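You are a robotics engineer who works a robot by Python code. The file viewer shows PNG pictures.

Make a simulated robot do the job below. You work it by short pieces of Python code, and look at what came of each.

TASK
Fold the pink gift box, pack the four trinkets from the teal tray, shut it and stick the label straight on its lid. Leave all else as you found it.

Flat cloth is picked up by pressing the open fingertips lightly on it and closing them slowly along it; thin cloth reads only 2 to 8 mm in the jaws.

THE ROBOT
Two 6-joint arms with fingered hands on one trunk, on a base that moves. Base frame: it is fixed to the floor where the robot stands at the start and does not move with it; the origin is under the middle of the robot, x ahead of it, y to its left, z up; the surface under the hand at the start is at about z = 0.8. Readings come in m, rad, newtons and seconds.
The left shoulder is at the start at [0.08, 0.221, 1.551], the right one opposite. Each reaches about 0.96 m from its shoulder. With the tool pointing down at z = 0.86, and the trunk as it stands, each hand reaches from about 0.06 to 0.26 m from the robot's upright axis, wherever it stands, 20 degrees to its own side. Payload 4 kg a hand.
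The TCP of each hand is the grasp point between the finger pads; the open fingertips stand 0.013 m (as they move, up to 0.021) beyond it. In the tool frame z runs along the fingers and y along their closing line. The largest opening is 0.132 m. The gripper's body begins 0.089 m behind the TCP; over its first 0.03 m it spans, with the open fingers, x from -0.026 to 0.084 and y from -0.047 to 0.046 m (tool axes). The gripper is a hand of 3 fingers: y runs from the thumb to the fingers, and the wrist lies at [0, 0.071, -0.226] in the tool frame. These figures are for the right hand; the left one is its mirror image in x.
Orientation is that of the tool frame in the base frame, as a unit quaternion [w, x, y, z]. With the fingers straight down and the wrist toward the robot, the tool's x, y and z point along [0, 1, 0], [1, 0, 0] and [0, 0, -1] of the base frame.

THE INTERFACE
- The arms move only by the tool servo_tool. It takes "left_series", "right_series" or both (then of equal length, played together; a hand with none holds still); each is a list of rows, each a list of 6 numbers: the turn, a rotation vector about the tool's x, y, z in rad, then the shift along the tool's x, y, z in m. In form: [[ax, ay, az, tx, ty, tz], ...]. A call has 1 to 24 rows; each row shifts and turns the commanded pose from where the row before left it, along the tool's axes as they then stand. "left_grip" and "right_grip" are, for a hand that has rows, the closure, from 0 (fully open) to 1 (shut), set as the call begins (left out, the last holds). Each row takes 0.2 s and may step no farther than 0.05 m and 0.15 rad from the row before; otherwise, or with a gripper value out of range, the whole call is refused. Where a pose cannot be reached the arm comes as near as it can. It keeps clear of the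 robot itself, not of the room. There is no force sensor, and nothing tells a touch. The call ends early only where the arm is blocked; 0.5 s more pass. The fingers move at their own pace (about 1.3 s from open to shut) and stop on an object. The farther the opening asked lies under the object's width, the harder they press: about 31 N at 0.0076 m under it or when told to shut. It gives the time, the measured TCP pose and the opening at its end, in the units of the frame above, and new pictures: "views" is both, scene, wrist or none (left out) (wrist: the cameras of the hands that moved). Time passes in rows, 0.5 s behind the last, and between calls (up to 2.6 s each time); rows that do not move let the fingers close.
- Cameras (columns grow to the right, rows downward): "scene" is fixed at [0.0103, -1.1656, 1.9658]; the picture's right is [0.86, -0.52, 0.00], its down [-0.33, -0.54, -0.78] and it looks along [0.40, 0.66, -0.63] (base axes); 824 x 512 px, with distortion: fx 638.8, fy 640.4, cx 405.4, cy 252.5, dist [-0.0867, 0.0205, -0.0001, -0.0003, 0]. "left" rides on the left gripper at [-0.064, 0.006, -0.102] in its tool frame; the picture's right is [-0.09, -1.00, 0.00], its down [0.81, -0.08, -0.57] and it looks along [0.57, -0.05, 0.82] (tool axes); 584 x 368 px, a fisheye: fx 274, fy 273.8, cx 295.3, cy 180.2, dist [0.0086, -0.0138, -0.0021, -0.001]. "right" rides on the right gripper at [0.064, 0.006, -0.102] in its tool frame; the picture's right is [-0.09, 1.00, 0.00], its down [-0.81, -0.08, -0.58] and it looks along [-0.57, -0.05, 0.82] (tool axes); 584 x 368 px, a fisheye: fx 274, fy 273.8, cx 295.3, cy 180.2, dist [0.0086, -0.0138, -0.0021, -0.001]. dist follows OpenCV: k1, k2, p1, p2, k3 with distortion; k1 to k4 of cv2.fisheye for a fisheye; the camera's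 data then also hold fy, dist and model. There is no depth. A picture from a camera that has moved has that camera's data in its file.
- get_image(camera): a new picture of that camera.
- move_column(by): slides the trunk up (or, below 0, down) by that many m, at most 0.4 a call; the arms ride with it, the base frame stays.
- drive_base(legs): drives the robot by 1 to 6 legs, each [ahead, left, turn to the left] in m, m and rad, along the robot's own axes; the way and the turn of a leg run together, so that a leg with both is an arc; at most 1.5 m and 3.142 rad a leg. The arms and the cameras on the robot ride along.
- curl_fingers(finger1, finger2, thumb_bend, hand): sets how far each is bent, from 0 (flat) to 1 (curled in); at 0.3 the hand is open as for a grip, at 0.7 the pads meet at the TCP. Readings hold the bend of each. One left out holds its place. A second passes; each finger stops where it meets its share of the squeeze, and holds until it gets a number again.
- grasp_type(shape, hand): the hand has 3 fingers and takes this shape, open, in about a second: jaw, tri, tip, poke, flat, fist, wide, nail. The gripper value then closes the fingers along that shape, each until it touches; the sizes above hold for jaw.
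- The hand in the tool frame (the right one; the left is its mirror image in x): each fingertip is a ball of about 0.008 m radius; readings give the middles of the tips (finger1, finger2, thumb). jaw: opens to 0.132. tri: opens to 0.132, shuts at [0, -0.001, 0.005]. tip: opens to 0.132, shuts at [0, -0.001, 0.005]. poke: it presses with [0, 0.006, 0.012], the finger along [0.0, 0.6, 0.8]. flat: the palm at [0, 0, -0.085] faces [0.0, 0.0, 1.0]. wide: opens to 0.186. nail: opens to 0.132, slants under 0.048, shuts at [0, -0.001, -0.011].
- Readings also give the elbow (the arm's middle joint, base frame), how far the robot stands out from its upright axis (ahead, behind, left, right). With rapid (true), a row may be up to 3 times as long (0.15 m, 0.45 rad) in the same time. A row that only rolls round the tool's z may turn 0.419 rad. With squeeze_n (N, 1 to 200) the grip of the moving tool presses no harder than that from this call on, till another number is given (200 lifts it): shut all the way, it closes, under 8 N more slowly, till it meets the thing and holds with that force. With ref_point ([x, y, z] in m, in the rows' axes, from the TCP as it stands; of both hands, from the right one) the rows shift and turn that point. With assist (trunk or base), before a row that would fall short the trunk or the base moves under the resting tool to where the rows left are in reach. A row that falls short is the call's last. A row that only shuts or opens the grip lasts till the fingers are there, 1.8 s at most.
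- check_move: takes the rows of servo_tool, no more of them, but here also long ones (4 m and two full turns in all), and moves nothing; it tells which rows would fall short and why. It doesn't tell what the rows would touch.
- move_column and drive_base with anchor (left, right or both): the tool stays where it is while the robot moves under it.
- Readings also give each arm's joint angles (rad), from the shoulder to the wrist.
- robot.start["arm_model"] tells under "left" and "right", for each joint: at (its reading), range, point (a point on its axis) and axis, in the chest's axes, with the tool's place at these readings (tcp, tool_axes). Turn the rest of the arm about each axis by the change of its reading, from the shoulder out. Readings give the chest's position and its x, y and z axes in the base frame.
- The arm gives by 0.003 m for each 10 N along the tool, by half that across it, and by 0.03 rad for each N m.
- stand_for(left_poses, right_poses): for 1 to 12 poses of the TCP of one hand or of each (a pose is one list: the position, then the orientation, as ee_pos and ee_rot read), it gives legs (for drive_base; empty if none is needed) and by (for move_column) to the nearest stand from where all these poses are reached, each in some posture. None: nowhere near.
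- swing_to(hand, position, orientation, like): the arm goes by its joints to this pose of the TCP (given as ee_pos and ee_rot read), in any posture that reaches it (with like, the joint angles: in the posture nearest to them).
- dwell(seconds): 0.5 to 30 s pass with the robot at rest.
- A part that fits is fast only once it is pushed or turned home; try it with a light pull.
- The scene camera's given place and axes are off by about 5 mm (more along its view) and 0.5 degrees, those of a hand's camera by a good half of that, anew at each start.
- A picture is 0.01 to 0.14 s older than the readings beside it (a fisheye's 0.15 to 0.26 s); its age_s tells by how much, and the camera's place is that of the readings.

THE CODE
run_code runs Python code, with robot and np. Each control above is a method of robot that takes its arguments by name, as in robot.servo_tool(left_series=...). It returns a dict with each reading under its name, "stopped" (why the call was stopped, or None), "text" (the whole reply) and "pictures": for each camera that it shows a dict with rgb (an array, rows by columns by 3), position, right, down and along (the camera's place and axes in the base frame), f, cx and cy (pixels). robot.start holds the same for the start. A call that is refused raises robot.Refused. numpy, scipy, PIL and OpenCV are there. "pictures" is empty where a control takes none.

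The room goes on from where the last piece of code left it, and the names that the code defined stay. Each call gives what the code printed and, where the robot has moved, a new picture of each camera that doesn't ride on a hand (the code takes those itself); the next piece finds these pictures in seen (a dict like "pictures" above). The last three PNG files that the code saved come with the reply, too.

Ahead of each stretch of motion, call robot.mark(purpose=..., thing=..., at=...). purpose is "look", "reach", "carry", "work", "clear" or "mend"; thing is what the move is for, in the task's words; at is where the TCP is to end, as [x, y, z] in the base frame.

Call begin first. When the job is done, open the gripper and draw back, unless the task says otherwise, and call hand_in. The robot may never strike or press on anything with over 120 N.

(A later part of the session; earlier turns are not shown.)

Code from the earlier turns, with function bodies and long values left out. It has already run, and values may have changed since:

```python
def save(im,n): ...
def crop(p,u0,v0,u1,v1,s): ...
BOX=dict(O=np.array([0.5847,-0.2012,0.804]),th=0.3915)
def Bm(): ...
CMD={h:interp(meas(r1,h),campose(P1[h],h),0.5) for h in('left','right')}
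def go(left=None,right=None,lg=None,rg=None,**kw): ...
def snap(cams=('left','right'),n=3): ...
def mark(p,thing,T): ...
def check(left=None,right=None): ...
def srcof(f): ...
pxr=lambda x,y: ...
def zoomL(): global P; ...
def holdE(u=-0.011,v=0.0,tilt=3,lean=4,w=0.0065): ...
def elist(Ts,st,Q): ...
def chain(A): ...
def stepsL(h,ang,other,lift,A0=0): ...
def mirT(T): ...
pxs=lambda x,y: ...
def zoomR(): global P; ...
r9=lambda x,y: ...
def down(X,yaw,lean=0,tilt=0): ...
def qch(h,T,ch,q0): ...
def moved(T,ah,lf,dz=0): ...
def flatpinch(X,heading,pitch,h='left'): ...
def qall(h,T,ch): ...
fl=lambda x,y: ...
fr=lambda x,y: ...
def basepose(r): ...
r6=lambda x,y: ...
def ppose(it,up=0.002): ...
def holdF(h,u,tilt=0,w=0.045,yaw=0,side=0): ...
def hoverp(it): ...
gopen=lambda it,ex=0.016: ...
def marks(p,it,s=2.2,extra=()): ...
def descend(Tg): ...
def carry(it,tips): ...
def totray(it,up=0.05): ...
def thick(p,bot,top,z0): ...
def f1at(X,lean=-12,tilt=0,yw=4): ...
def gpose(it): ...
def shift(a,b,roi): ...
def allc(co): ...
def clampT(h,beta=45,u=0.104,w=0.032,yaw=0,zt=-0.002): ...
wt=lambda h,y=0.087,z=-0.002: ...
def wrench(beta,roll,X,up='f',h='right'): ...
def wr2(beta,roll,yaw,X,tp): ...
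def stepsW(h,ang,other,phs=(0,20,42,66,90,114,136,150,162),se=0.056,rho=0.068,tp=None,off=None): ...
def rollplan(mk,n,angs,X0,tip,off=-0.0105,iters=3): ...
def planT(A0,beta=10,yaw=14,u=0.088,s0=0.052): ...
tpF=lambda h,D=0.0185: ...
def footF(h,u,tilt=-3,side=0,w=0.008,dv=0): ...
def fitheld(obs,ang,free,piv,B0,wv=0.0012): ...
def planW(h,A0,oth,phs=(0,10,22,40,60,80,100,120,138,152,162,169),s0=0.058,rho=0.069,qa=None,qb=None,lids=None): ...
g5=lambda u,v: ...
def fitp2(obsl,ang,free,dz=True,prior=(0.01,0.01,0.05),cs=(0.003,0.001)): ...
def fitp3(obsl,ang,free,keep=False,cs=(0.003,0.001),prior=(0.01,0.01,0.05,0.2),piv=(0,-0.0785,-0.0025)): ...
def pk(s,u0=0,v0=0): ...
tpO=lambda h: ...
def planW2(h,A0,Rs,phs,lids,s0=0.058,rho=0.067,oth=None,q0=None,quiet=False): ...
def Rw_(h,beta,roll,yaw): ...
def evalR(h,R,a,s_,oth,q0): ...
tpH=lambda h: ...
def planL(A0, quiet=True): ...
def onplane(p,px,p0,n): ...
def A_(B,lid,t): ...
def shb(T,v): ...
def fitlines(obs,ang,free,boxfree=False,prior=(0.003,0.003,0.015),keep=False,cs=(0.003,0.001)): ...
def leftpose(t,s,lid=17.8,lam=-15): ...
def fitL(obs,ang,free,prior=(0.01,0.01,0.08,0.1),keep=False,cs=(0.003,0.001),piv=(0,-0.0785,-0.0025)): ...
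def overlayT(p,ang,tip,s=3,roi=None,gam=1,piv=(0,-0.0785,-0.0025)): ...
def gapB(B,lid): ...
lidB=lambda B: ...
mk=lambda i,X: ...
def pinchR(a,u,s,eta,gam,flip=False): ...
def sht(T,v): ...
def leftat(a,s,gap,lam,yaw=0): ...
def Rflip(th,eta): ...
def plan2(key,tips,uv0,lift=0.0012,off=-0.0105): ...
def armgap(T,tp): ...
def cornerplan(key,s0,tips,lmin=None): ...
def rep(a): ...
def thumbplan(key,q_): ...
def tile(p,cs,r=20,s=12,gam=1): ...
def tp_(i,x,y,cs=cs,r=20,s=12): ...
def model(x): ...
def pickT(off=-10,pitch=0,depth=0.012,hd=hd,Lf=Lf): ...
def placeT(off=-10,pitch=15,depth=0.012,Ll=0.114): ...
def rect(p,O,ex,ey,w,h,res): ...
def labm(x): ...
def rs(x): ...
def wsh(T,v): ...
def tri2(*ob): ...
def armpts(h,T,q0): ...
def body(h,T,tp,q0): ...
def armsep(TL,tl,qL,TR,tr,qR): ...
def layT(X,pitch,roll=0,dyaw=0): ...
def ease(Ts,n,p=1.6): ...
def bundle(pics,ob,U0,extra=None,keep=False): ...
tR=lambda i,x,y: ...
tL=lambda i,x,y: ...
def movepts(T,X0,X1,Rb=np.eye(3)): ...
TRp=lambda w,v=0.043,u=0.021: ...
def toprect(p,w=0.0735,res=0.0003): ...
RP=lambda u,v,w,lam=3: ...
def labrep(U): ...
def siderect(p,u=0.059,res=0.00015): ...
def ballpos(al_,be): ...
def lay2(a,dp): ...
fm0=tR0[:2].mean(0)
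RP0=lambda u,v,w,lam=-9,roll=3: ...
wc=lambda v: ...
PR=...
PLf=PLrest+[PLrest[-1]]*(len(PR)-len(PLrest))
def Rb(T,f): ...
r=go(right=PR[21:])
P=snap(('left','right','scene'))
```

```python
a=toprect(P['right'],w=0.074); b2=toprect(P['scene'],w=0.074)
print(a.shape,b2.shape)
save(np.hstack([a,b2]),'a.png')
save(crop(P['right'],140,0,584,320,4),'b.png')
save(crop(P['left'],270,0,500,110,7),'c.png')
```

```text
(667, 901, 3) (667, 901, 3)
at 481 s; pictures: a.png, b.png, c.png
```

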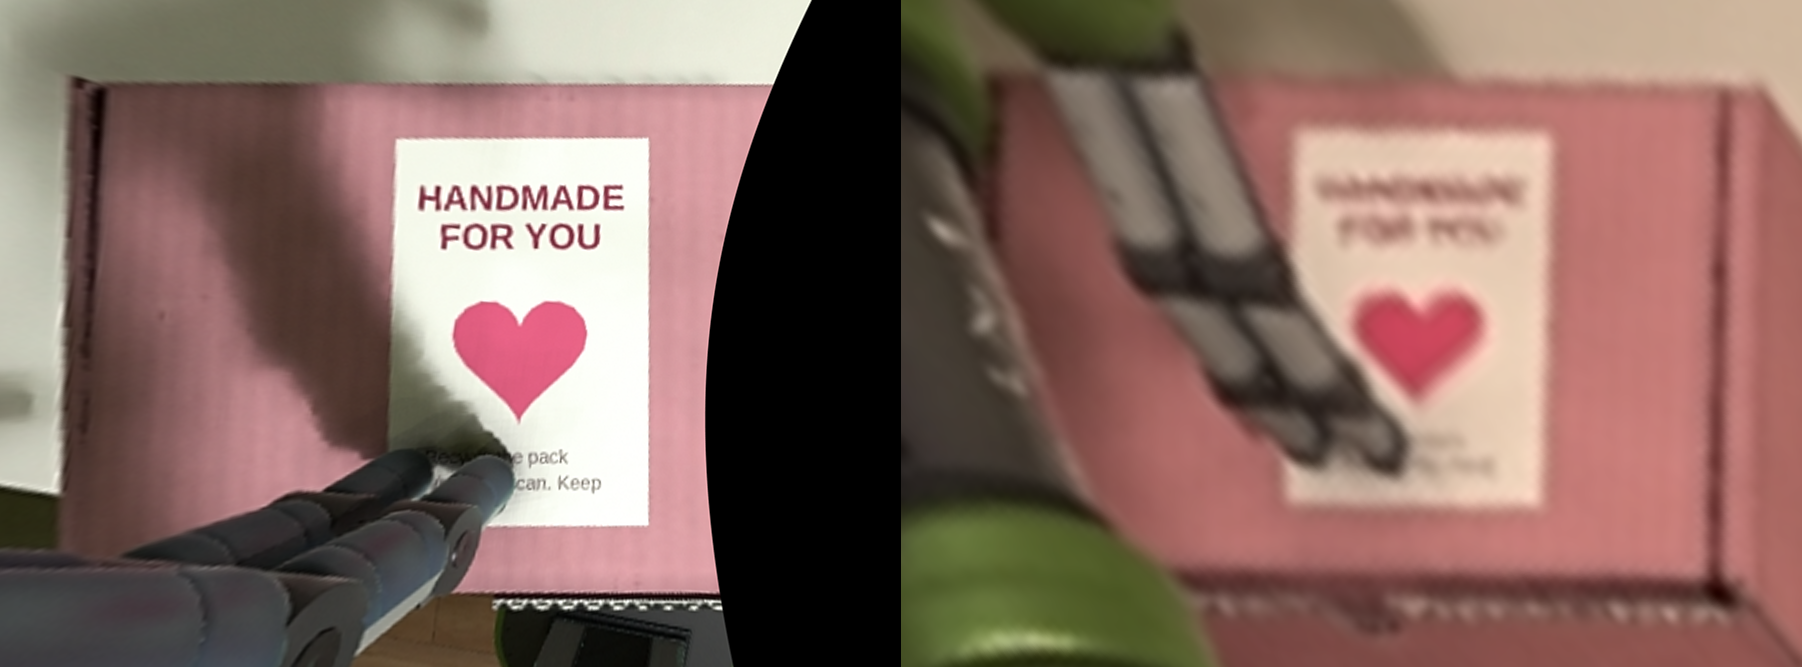

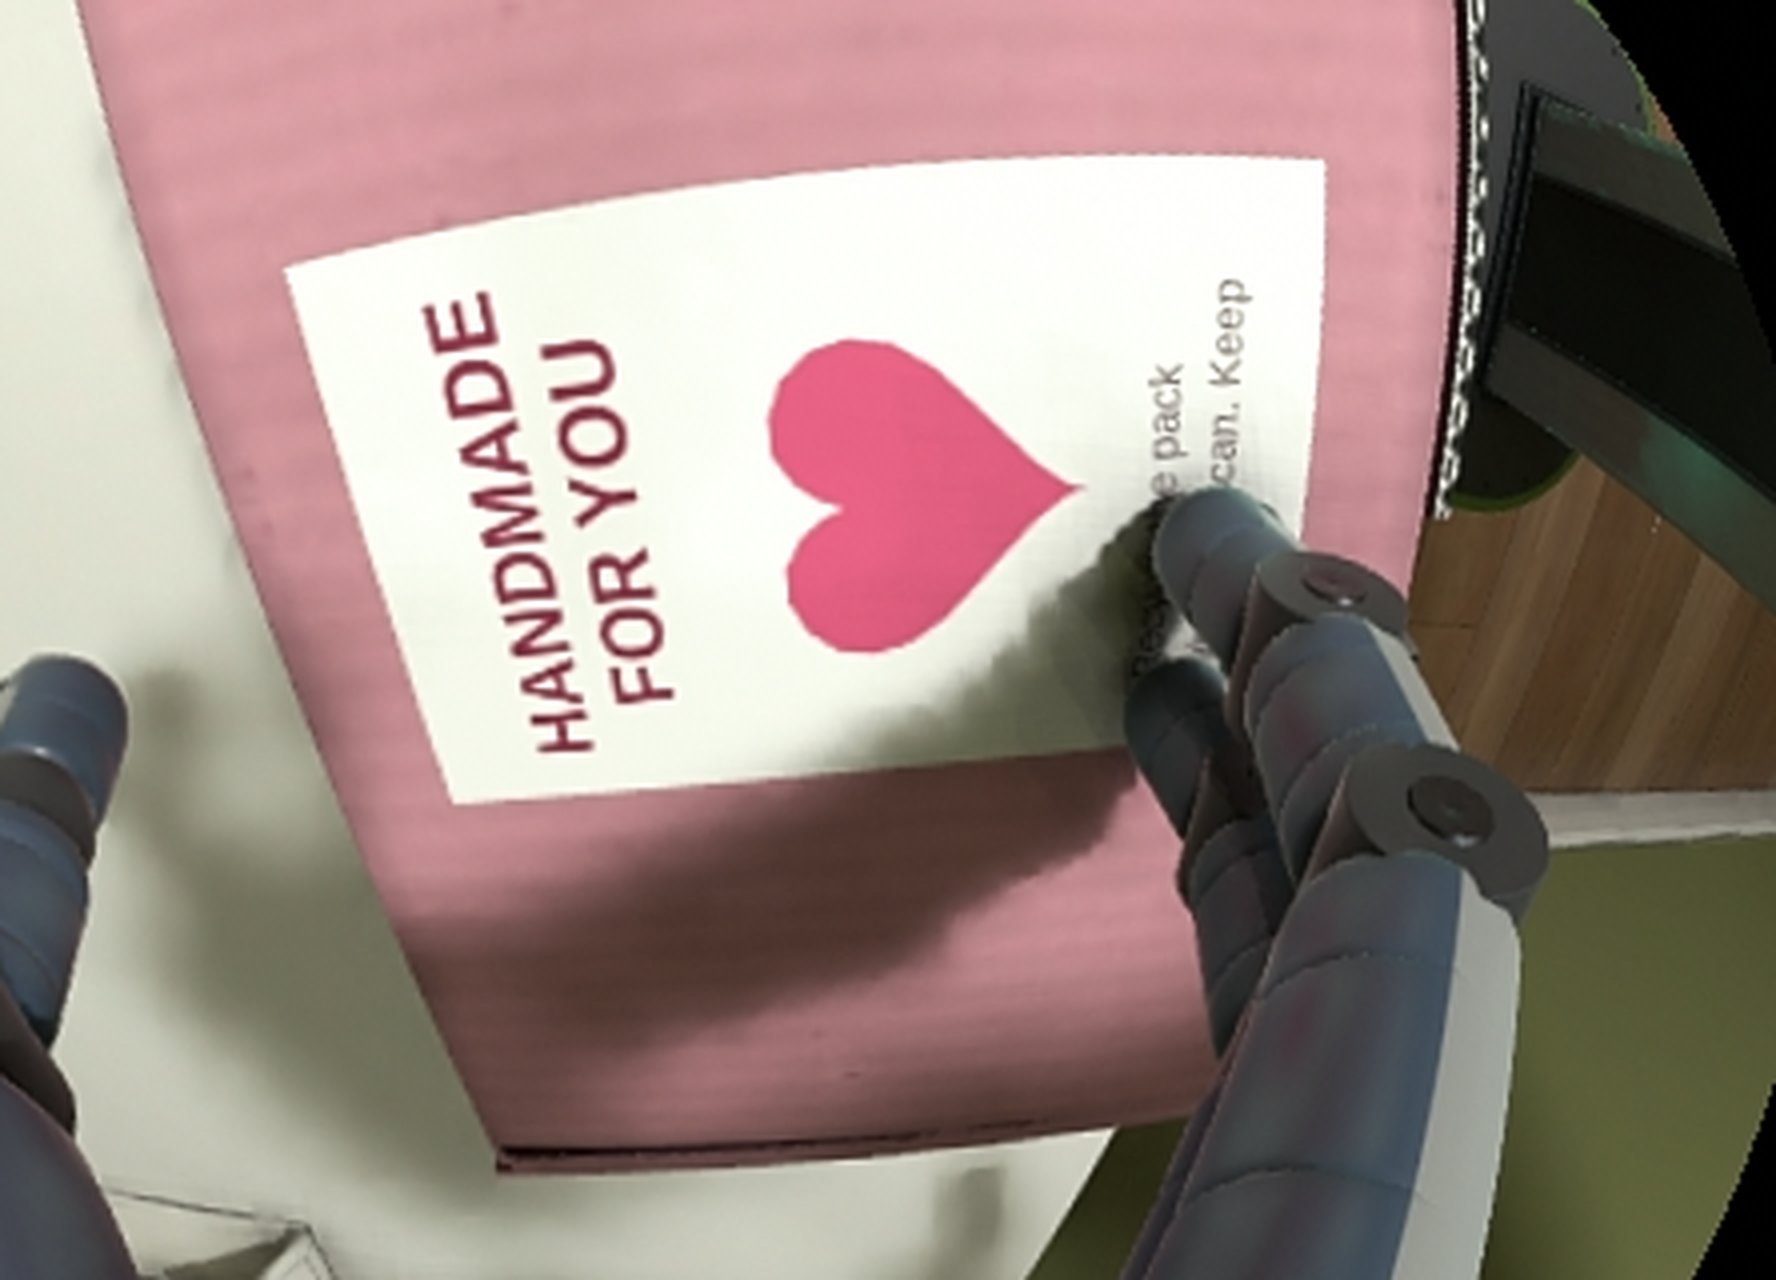

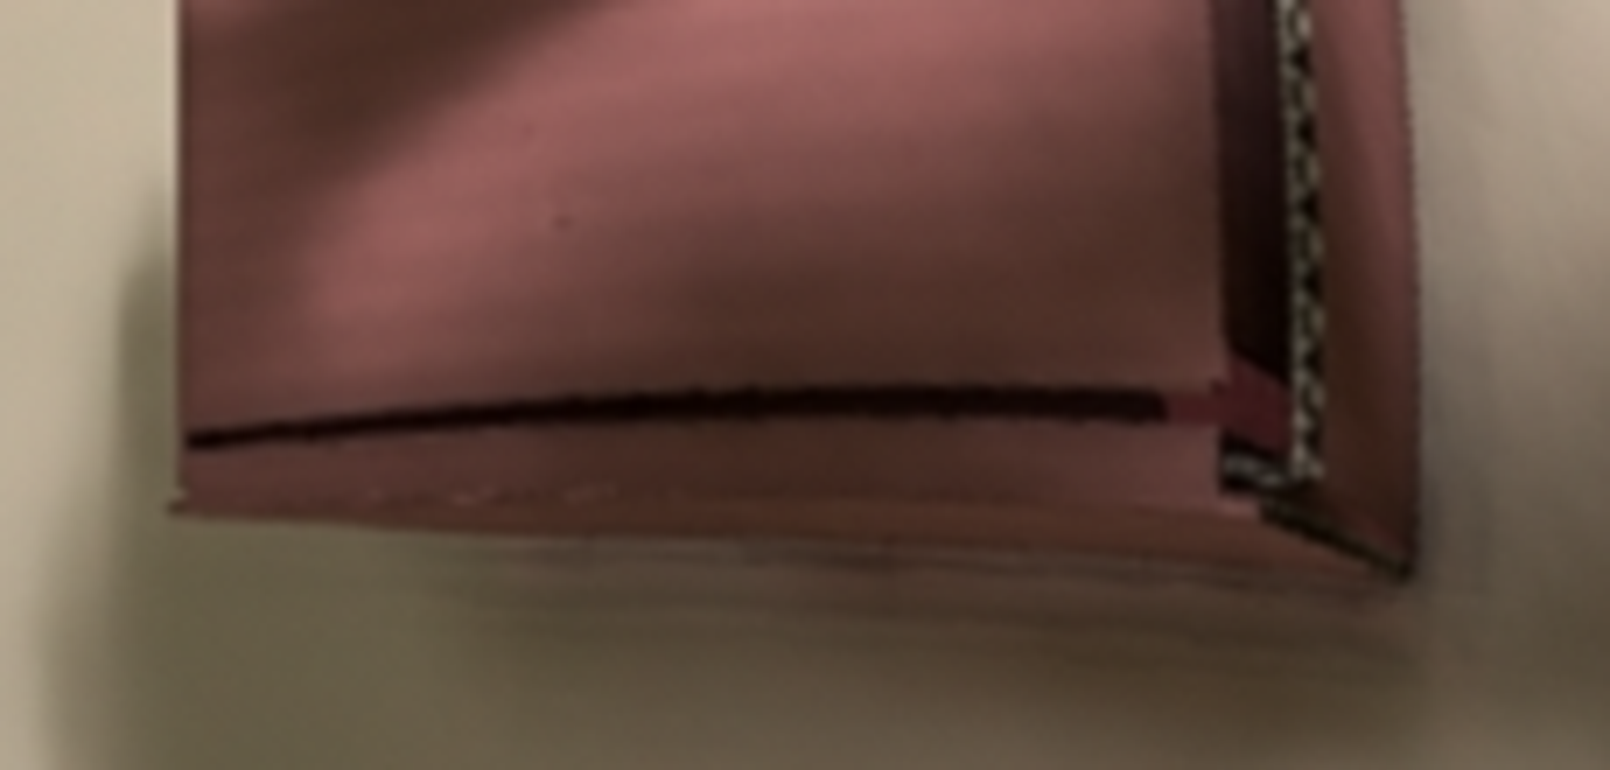

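```python
T0=CMD['right'].copy()
U1=[shb(T0,[0,0,0.010]),shb(T0,[0,0,0.024]),shb(T0,[0.005,0,0.048])]
Tend=shb(T0,[0.15,-0.03,0.15])
U2=ease([U1[-1],shb(T0,[0.04,-0.008,0.10]),Tend],7)
check(right=U1+U2)
mark('clear','label',Tend)
r=go(right=U1)
P=snap(('left','right','scene'))
save(np.hstack([toprect(P['right'],w=0.074),toprect(P['scene'],w=0.074)]),'a.png')
save(crop(P['right'],140,0,584,320,4),'b.png')
save(crop(P['left'],270,0,500,110,7),'c.png')
```

```text
right hand would fall short: row 10 (row 10: joint 6 at its end (1 is at the shoulder); short by 0.012 m and 0.017 rad; the last pose is in reach with the trunk moved by 0.1 m; with assist the robot looks for a place from which the rows are in reach)
right fingertips at the last pose, as now bent (base frame): [[0.558, -0.37, 1.033], [0.553, -0.346, 1.033], [0.691, -0.326, 1.042]]
right t 481.7 tcp [0.0139 0.0278 0.1345] err mm [-1.1  0.7  0.7] deg [0.2 0.1 0.2] gap 0.1238 q [-0.51  0.28  1.55 -0.31 -1.13 -2.69] 
   tips tool [[12.7, 69.9, 6.3], [-12.2, 69.4, 4.4], [-0.6, -69.4, 4.8]] box [[20.8, -42.4, 123.7], [-4.0, -40.0, 125.8], [19.1, 97.1, 134.1]]
at 482 s; pictures: scene, a.png, b.png, c.png
```

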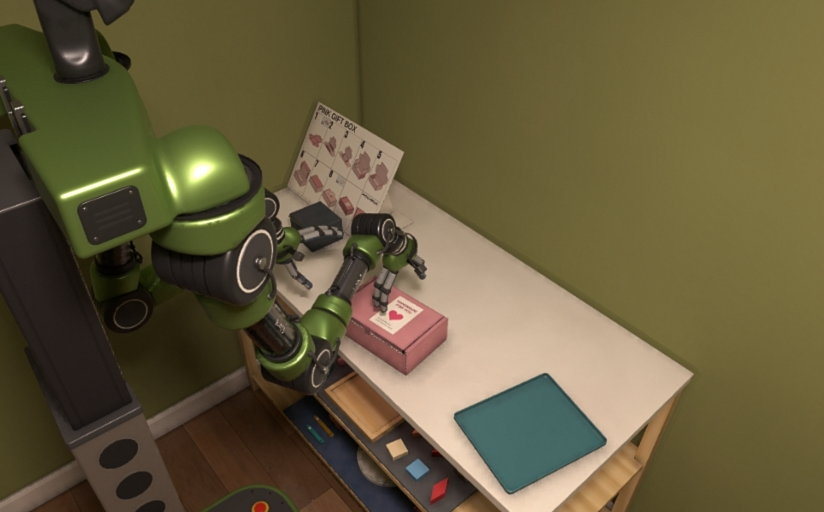

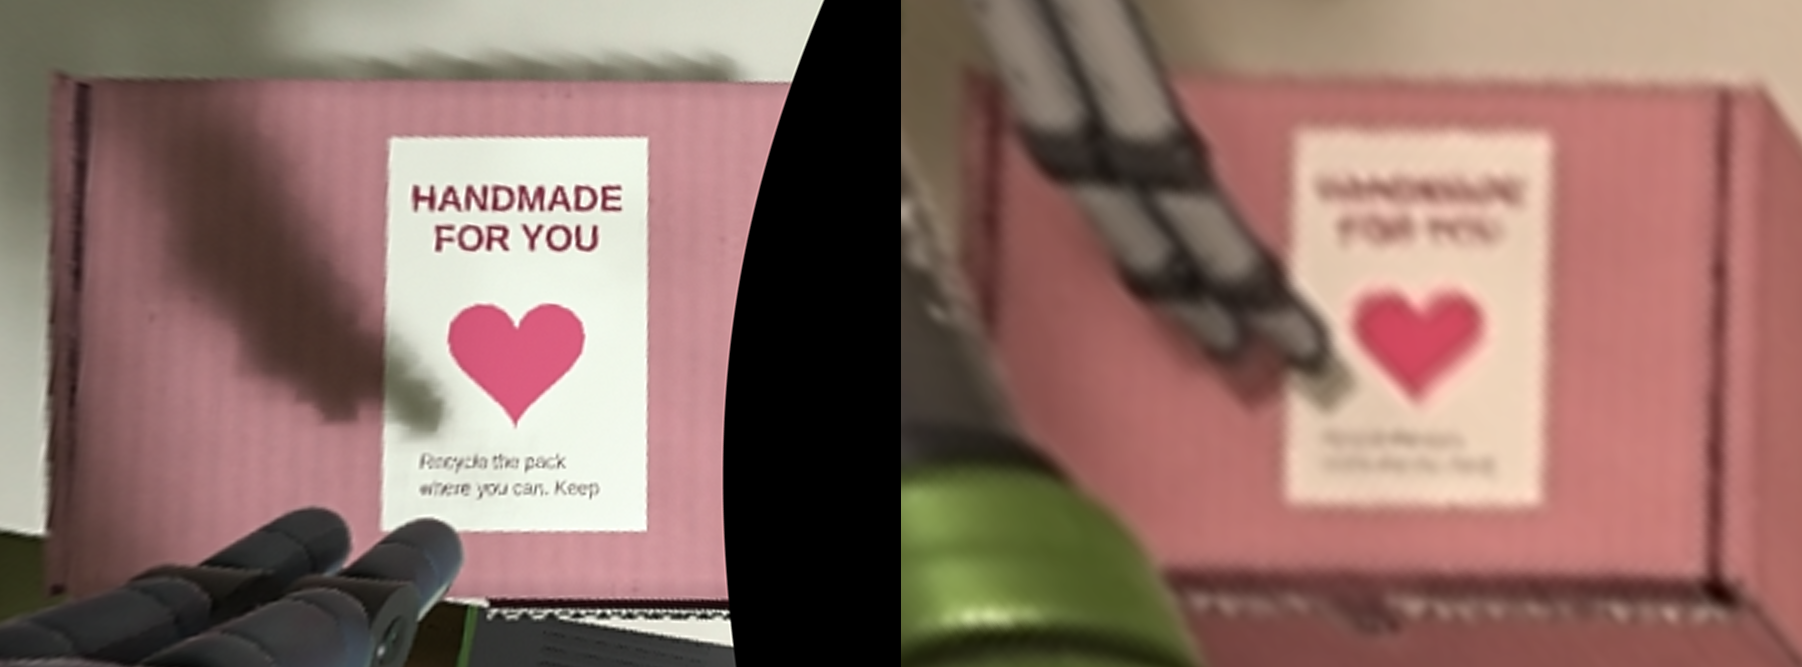

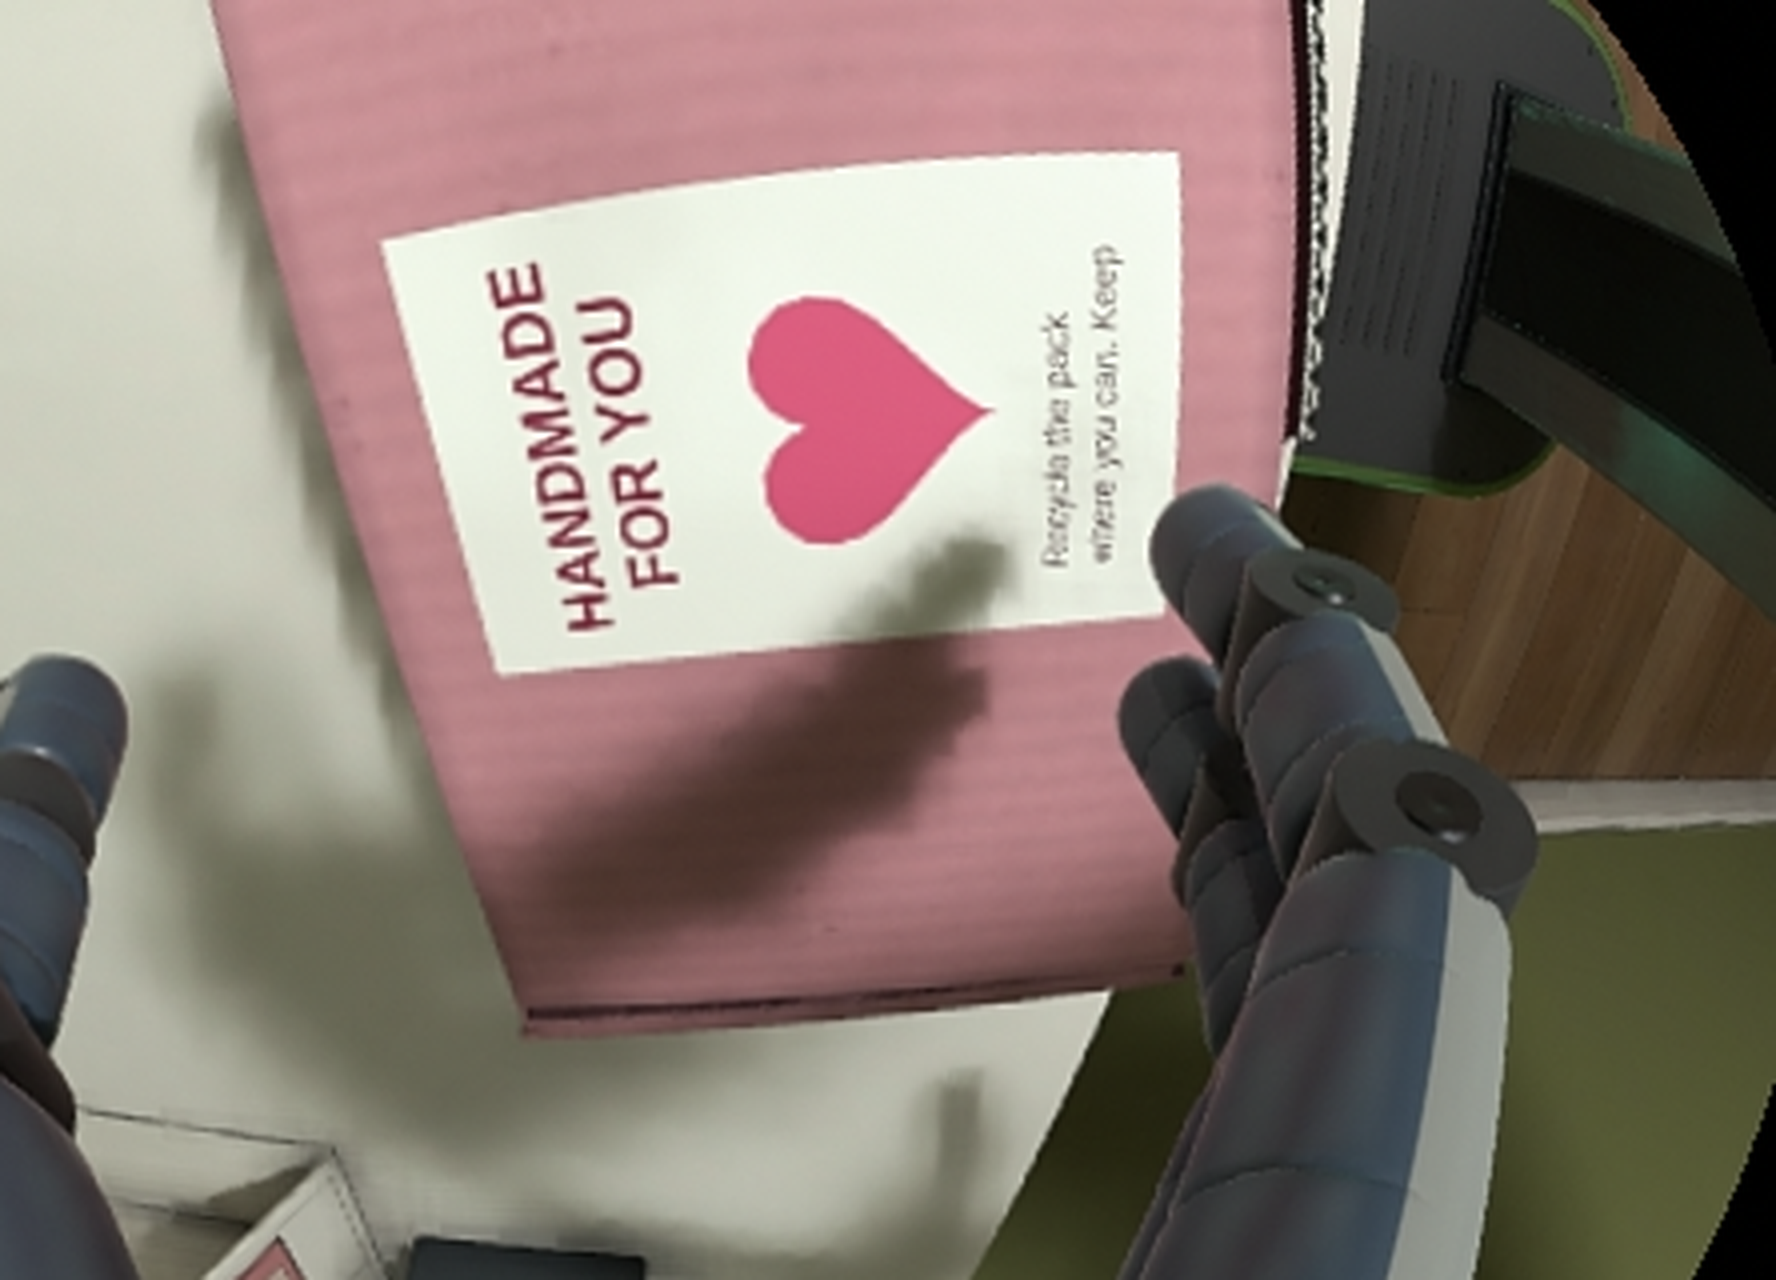

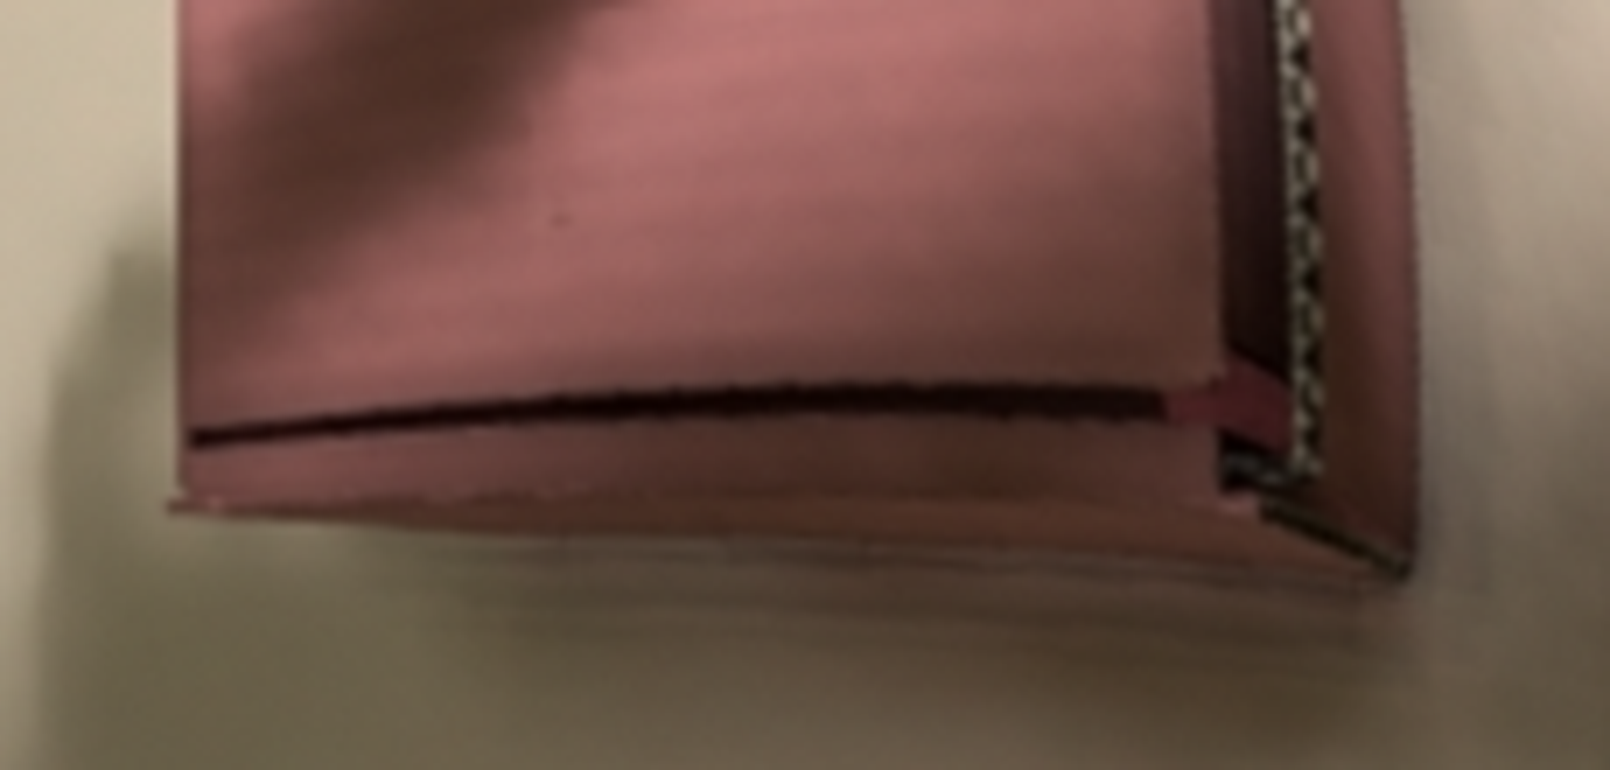

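```python
Tc=CMD['right'].copy()
cands={}
for nm,(uvw,lam,roll) in {'a':((0.10,-0.04,0.22),3.5,3),'b':((0.14,-0.04,0.22),14,3),'c':((0.14,-0.04,0.22),14,-8),'d':((0.12,-0.04,0.23),10,3)}.items():
    Te_=RP0(*uvw,lam,roll)
    mid=RP0(0.009+0.3*(uvw[0]-0.009),-0.041,0.18,3.5+0.4*(lam-3.5),3+0.4*(roll-3))
    cands[nm]=ease([Tc,mid,Te_],6)
    print(nm); check(right=cands[nm])
```

```text
a
every row is in reach
right fingertips at the last pose, as now bent (base frame): [[0.571, -0.309, 1.025], [0.566, -0.285, 1.027], [0.704, -0.266, 1.035]]
b
every row is in reach
right fingertips at the last pose, as now bent (base frame): [[0.584, -0.346, 1.024], [0.578, -0.323, 1.027], [0.713, -0.306, 1.059]]
c
every row is in reach
right fingertips at the last pose, as now bent (base frame): [[0.584, -0.347, 1.027], [0.578, -0.323, 1.025], [0.711, -0.3, 1.061]]
d
every row is in reach
right fingertips at the last pose, as now bent (base frame): [[0.578, -0.328, 1.035], [0.572, -0.304, 1.037], [0.708, -0.286, 1.06]]
at 482 s; pictures: scene
```

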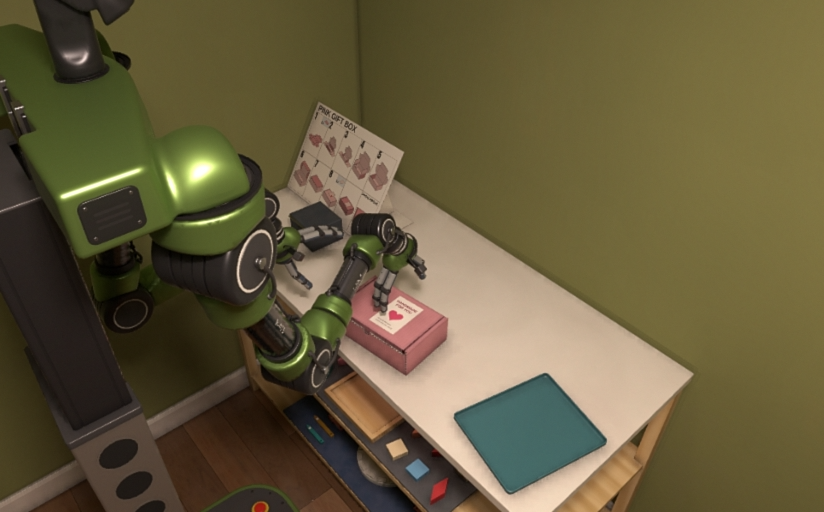

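```python
U2=cands['d']
mark('clear','label',U2[-1])
r=go(right=U2,rg=0.0)
print(r['stopped'])
P=snap(('left','right','scene'))
save(np.hstack([toprect(P['right'],w=0.074),toprect(P['scene'],w=0.074)]),'a.png')
save(np.hstack([crop(P['left'],0,0,584,368,1.5),crop(P['right'],0,0,584,368,1.5)]),'b.png')
s0=robot.start['pictures']['scene']
save(np.vstack([crop(s0,230,80,720,512,1.8),crop(P['scene'],230,80,720,512,1.8)]),'c.png')
```

```text
right t 483.6 tcp [0.1275 0.0266 0.2466] err mm [0.6 0.  0.1] deg [-0.1  0.2  0.2] gap 0.1318 q [-0.26  0.24  1.92 -0.08 -1.29 -2.96] 
   tips tool [[11.9, 73.3, 4.7], [-12.3, 73.9, 4.8], [-0.2, -75.1, 5.4]] box [[132.2, -45.6, 229.0], [108.0, -44.2, 230.5], [134.0, 101.2, 253.7]]
None
at 484 s; pictures: scene, a.png, b.png, c.png
```

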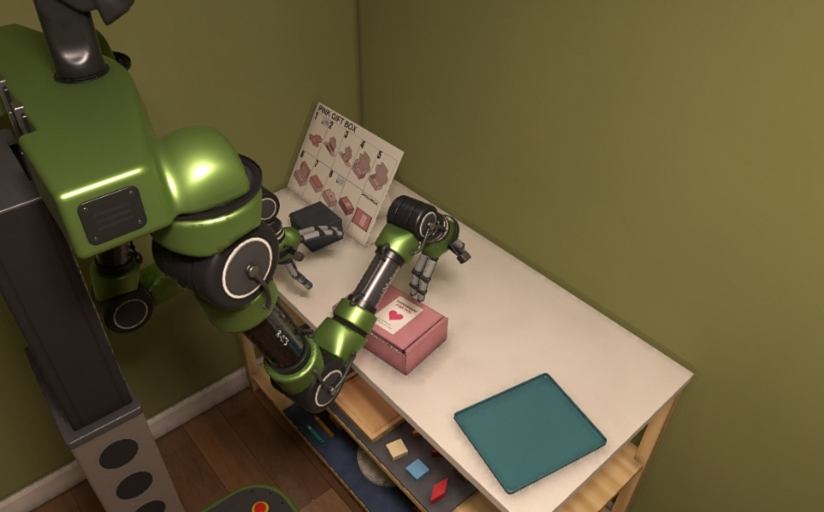

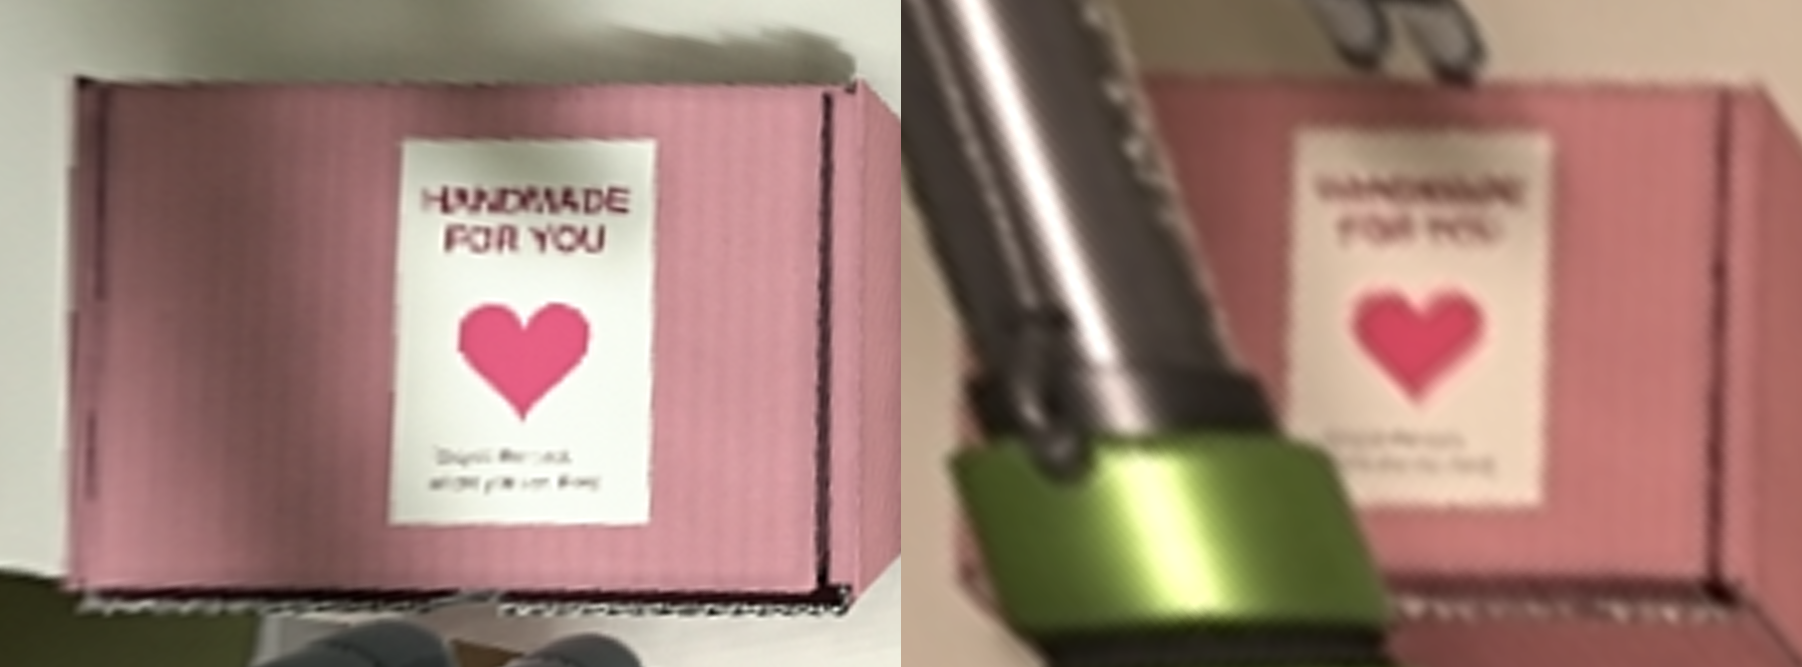

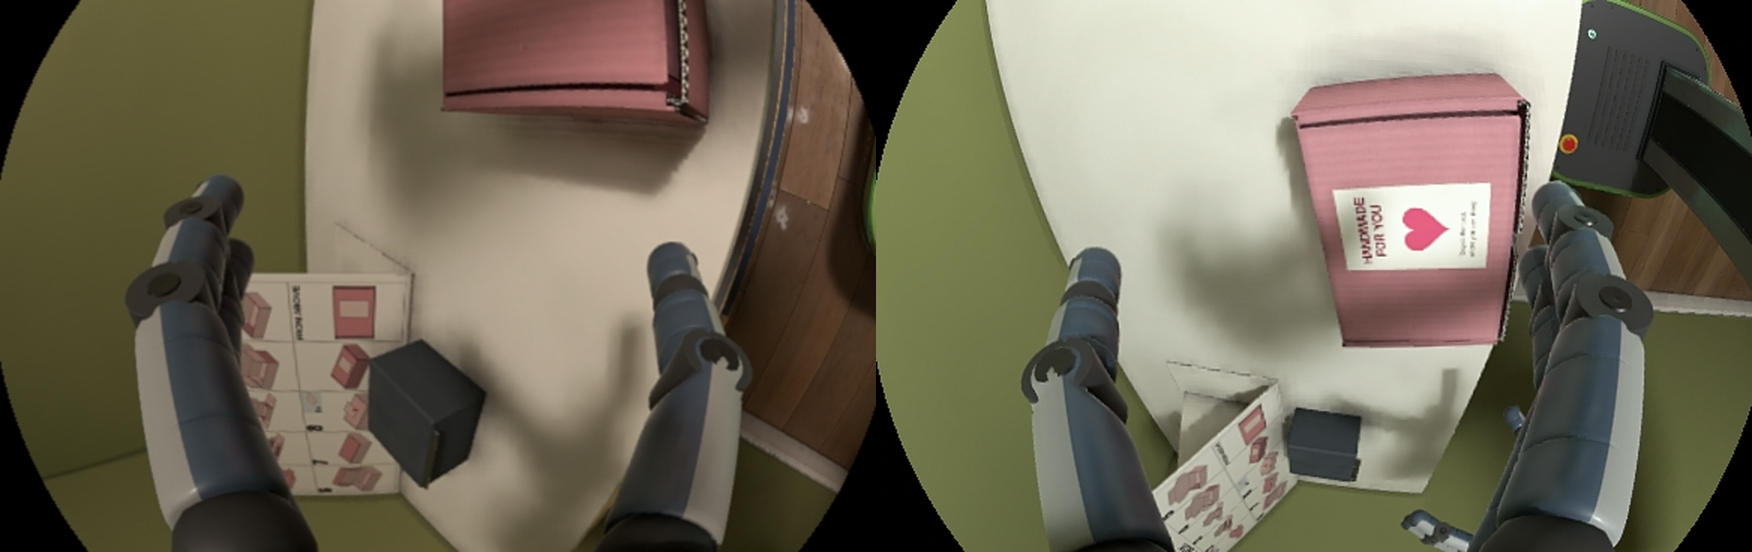

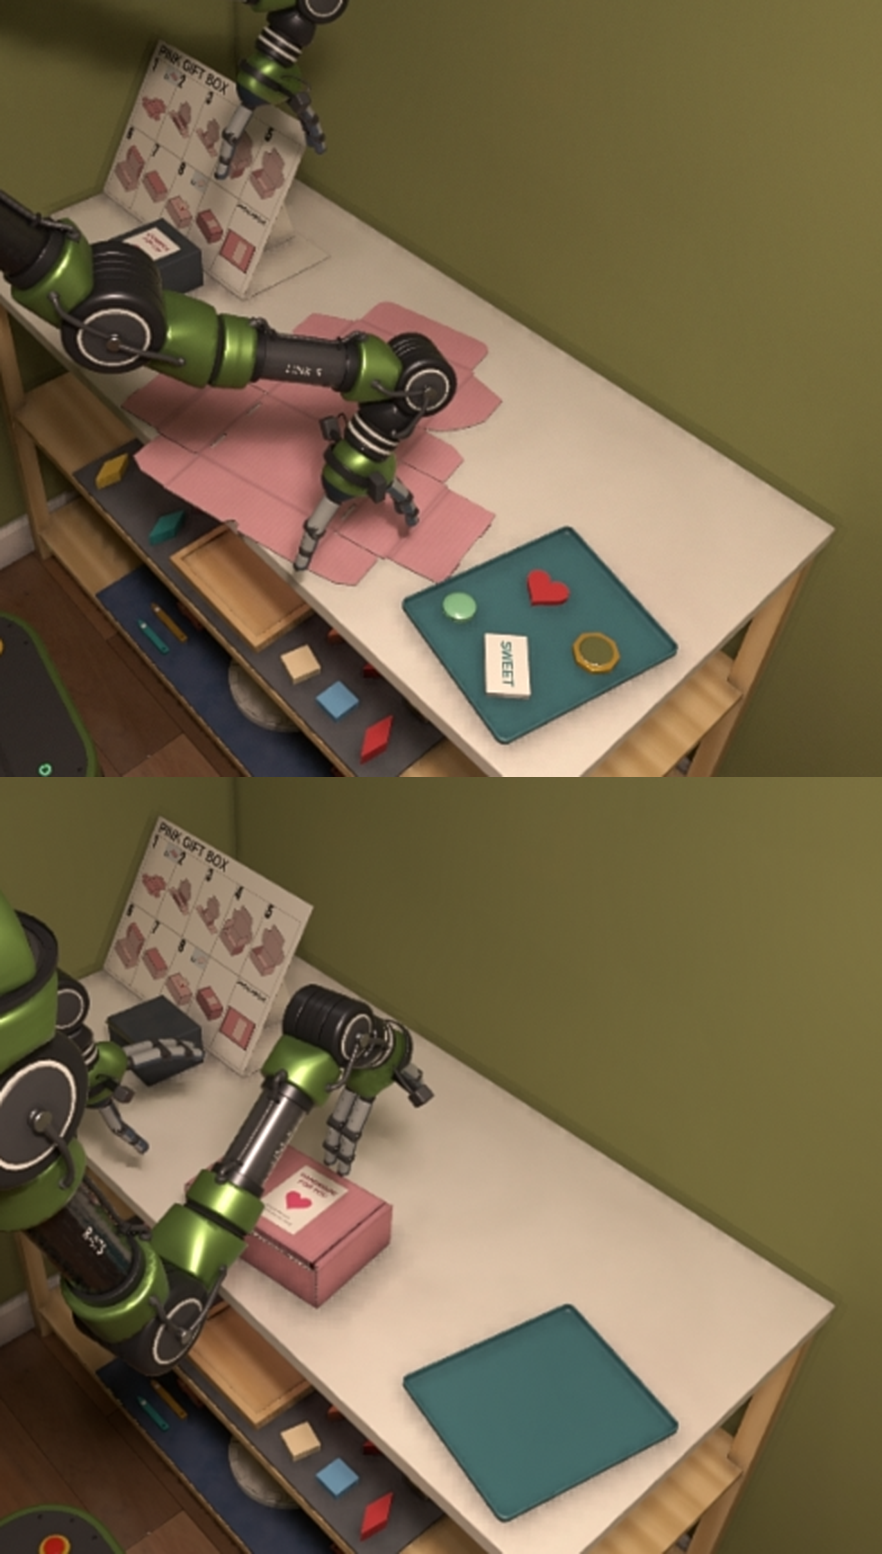

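Request:
hand_in()

```text
Handed in.
```

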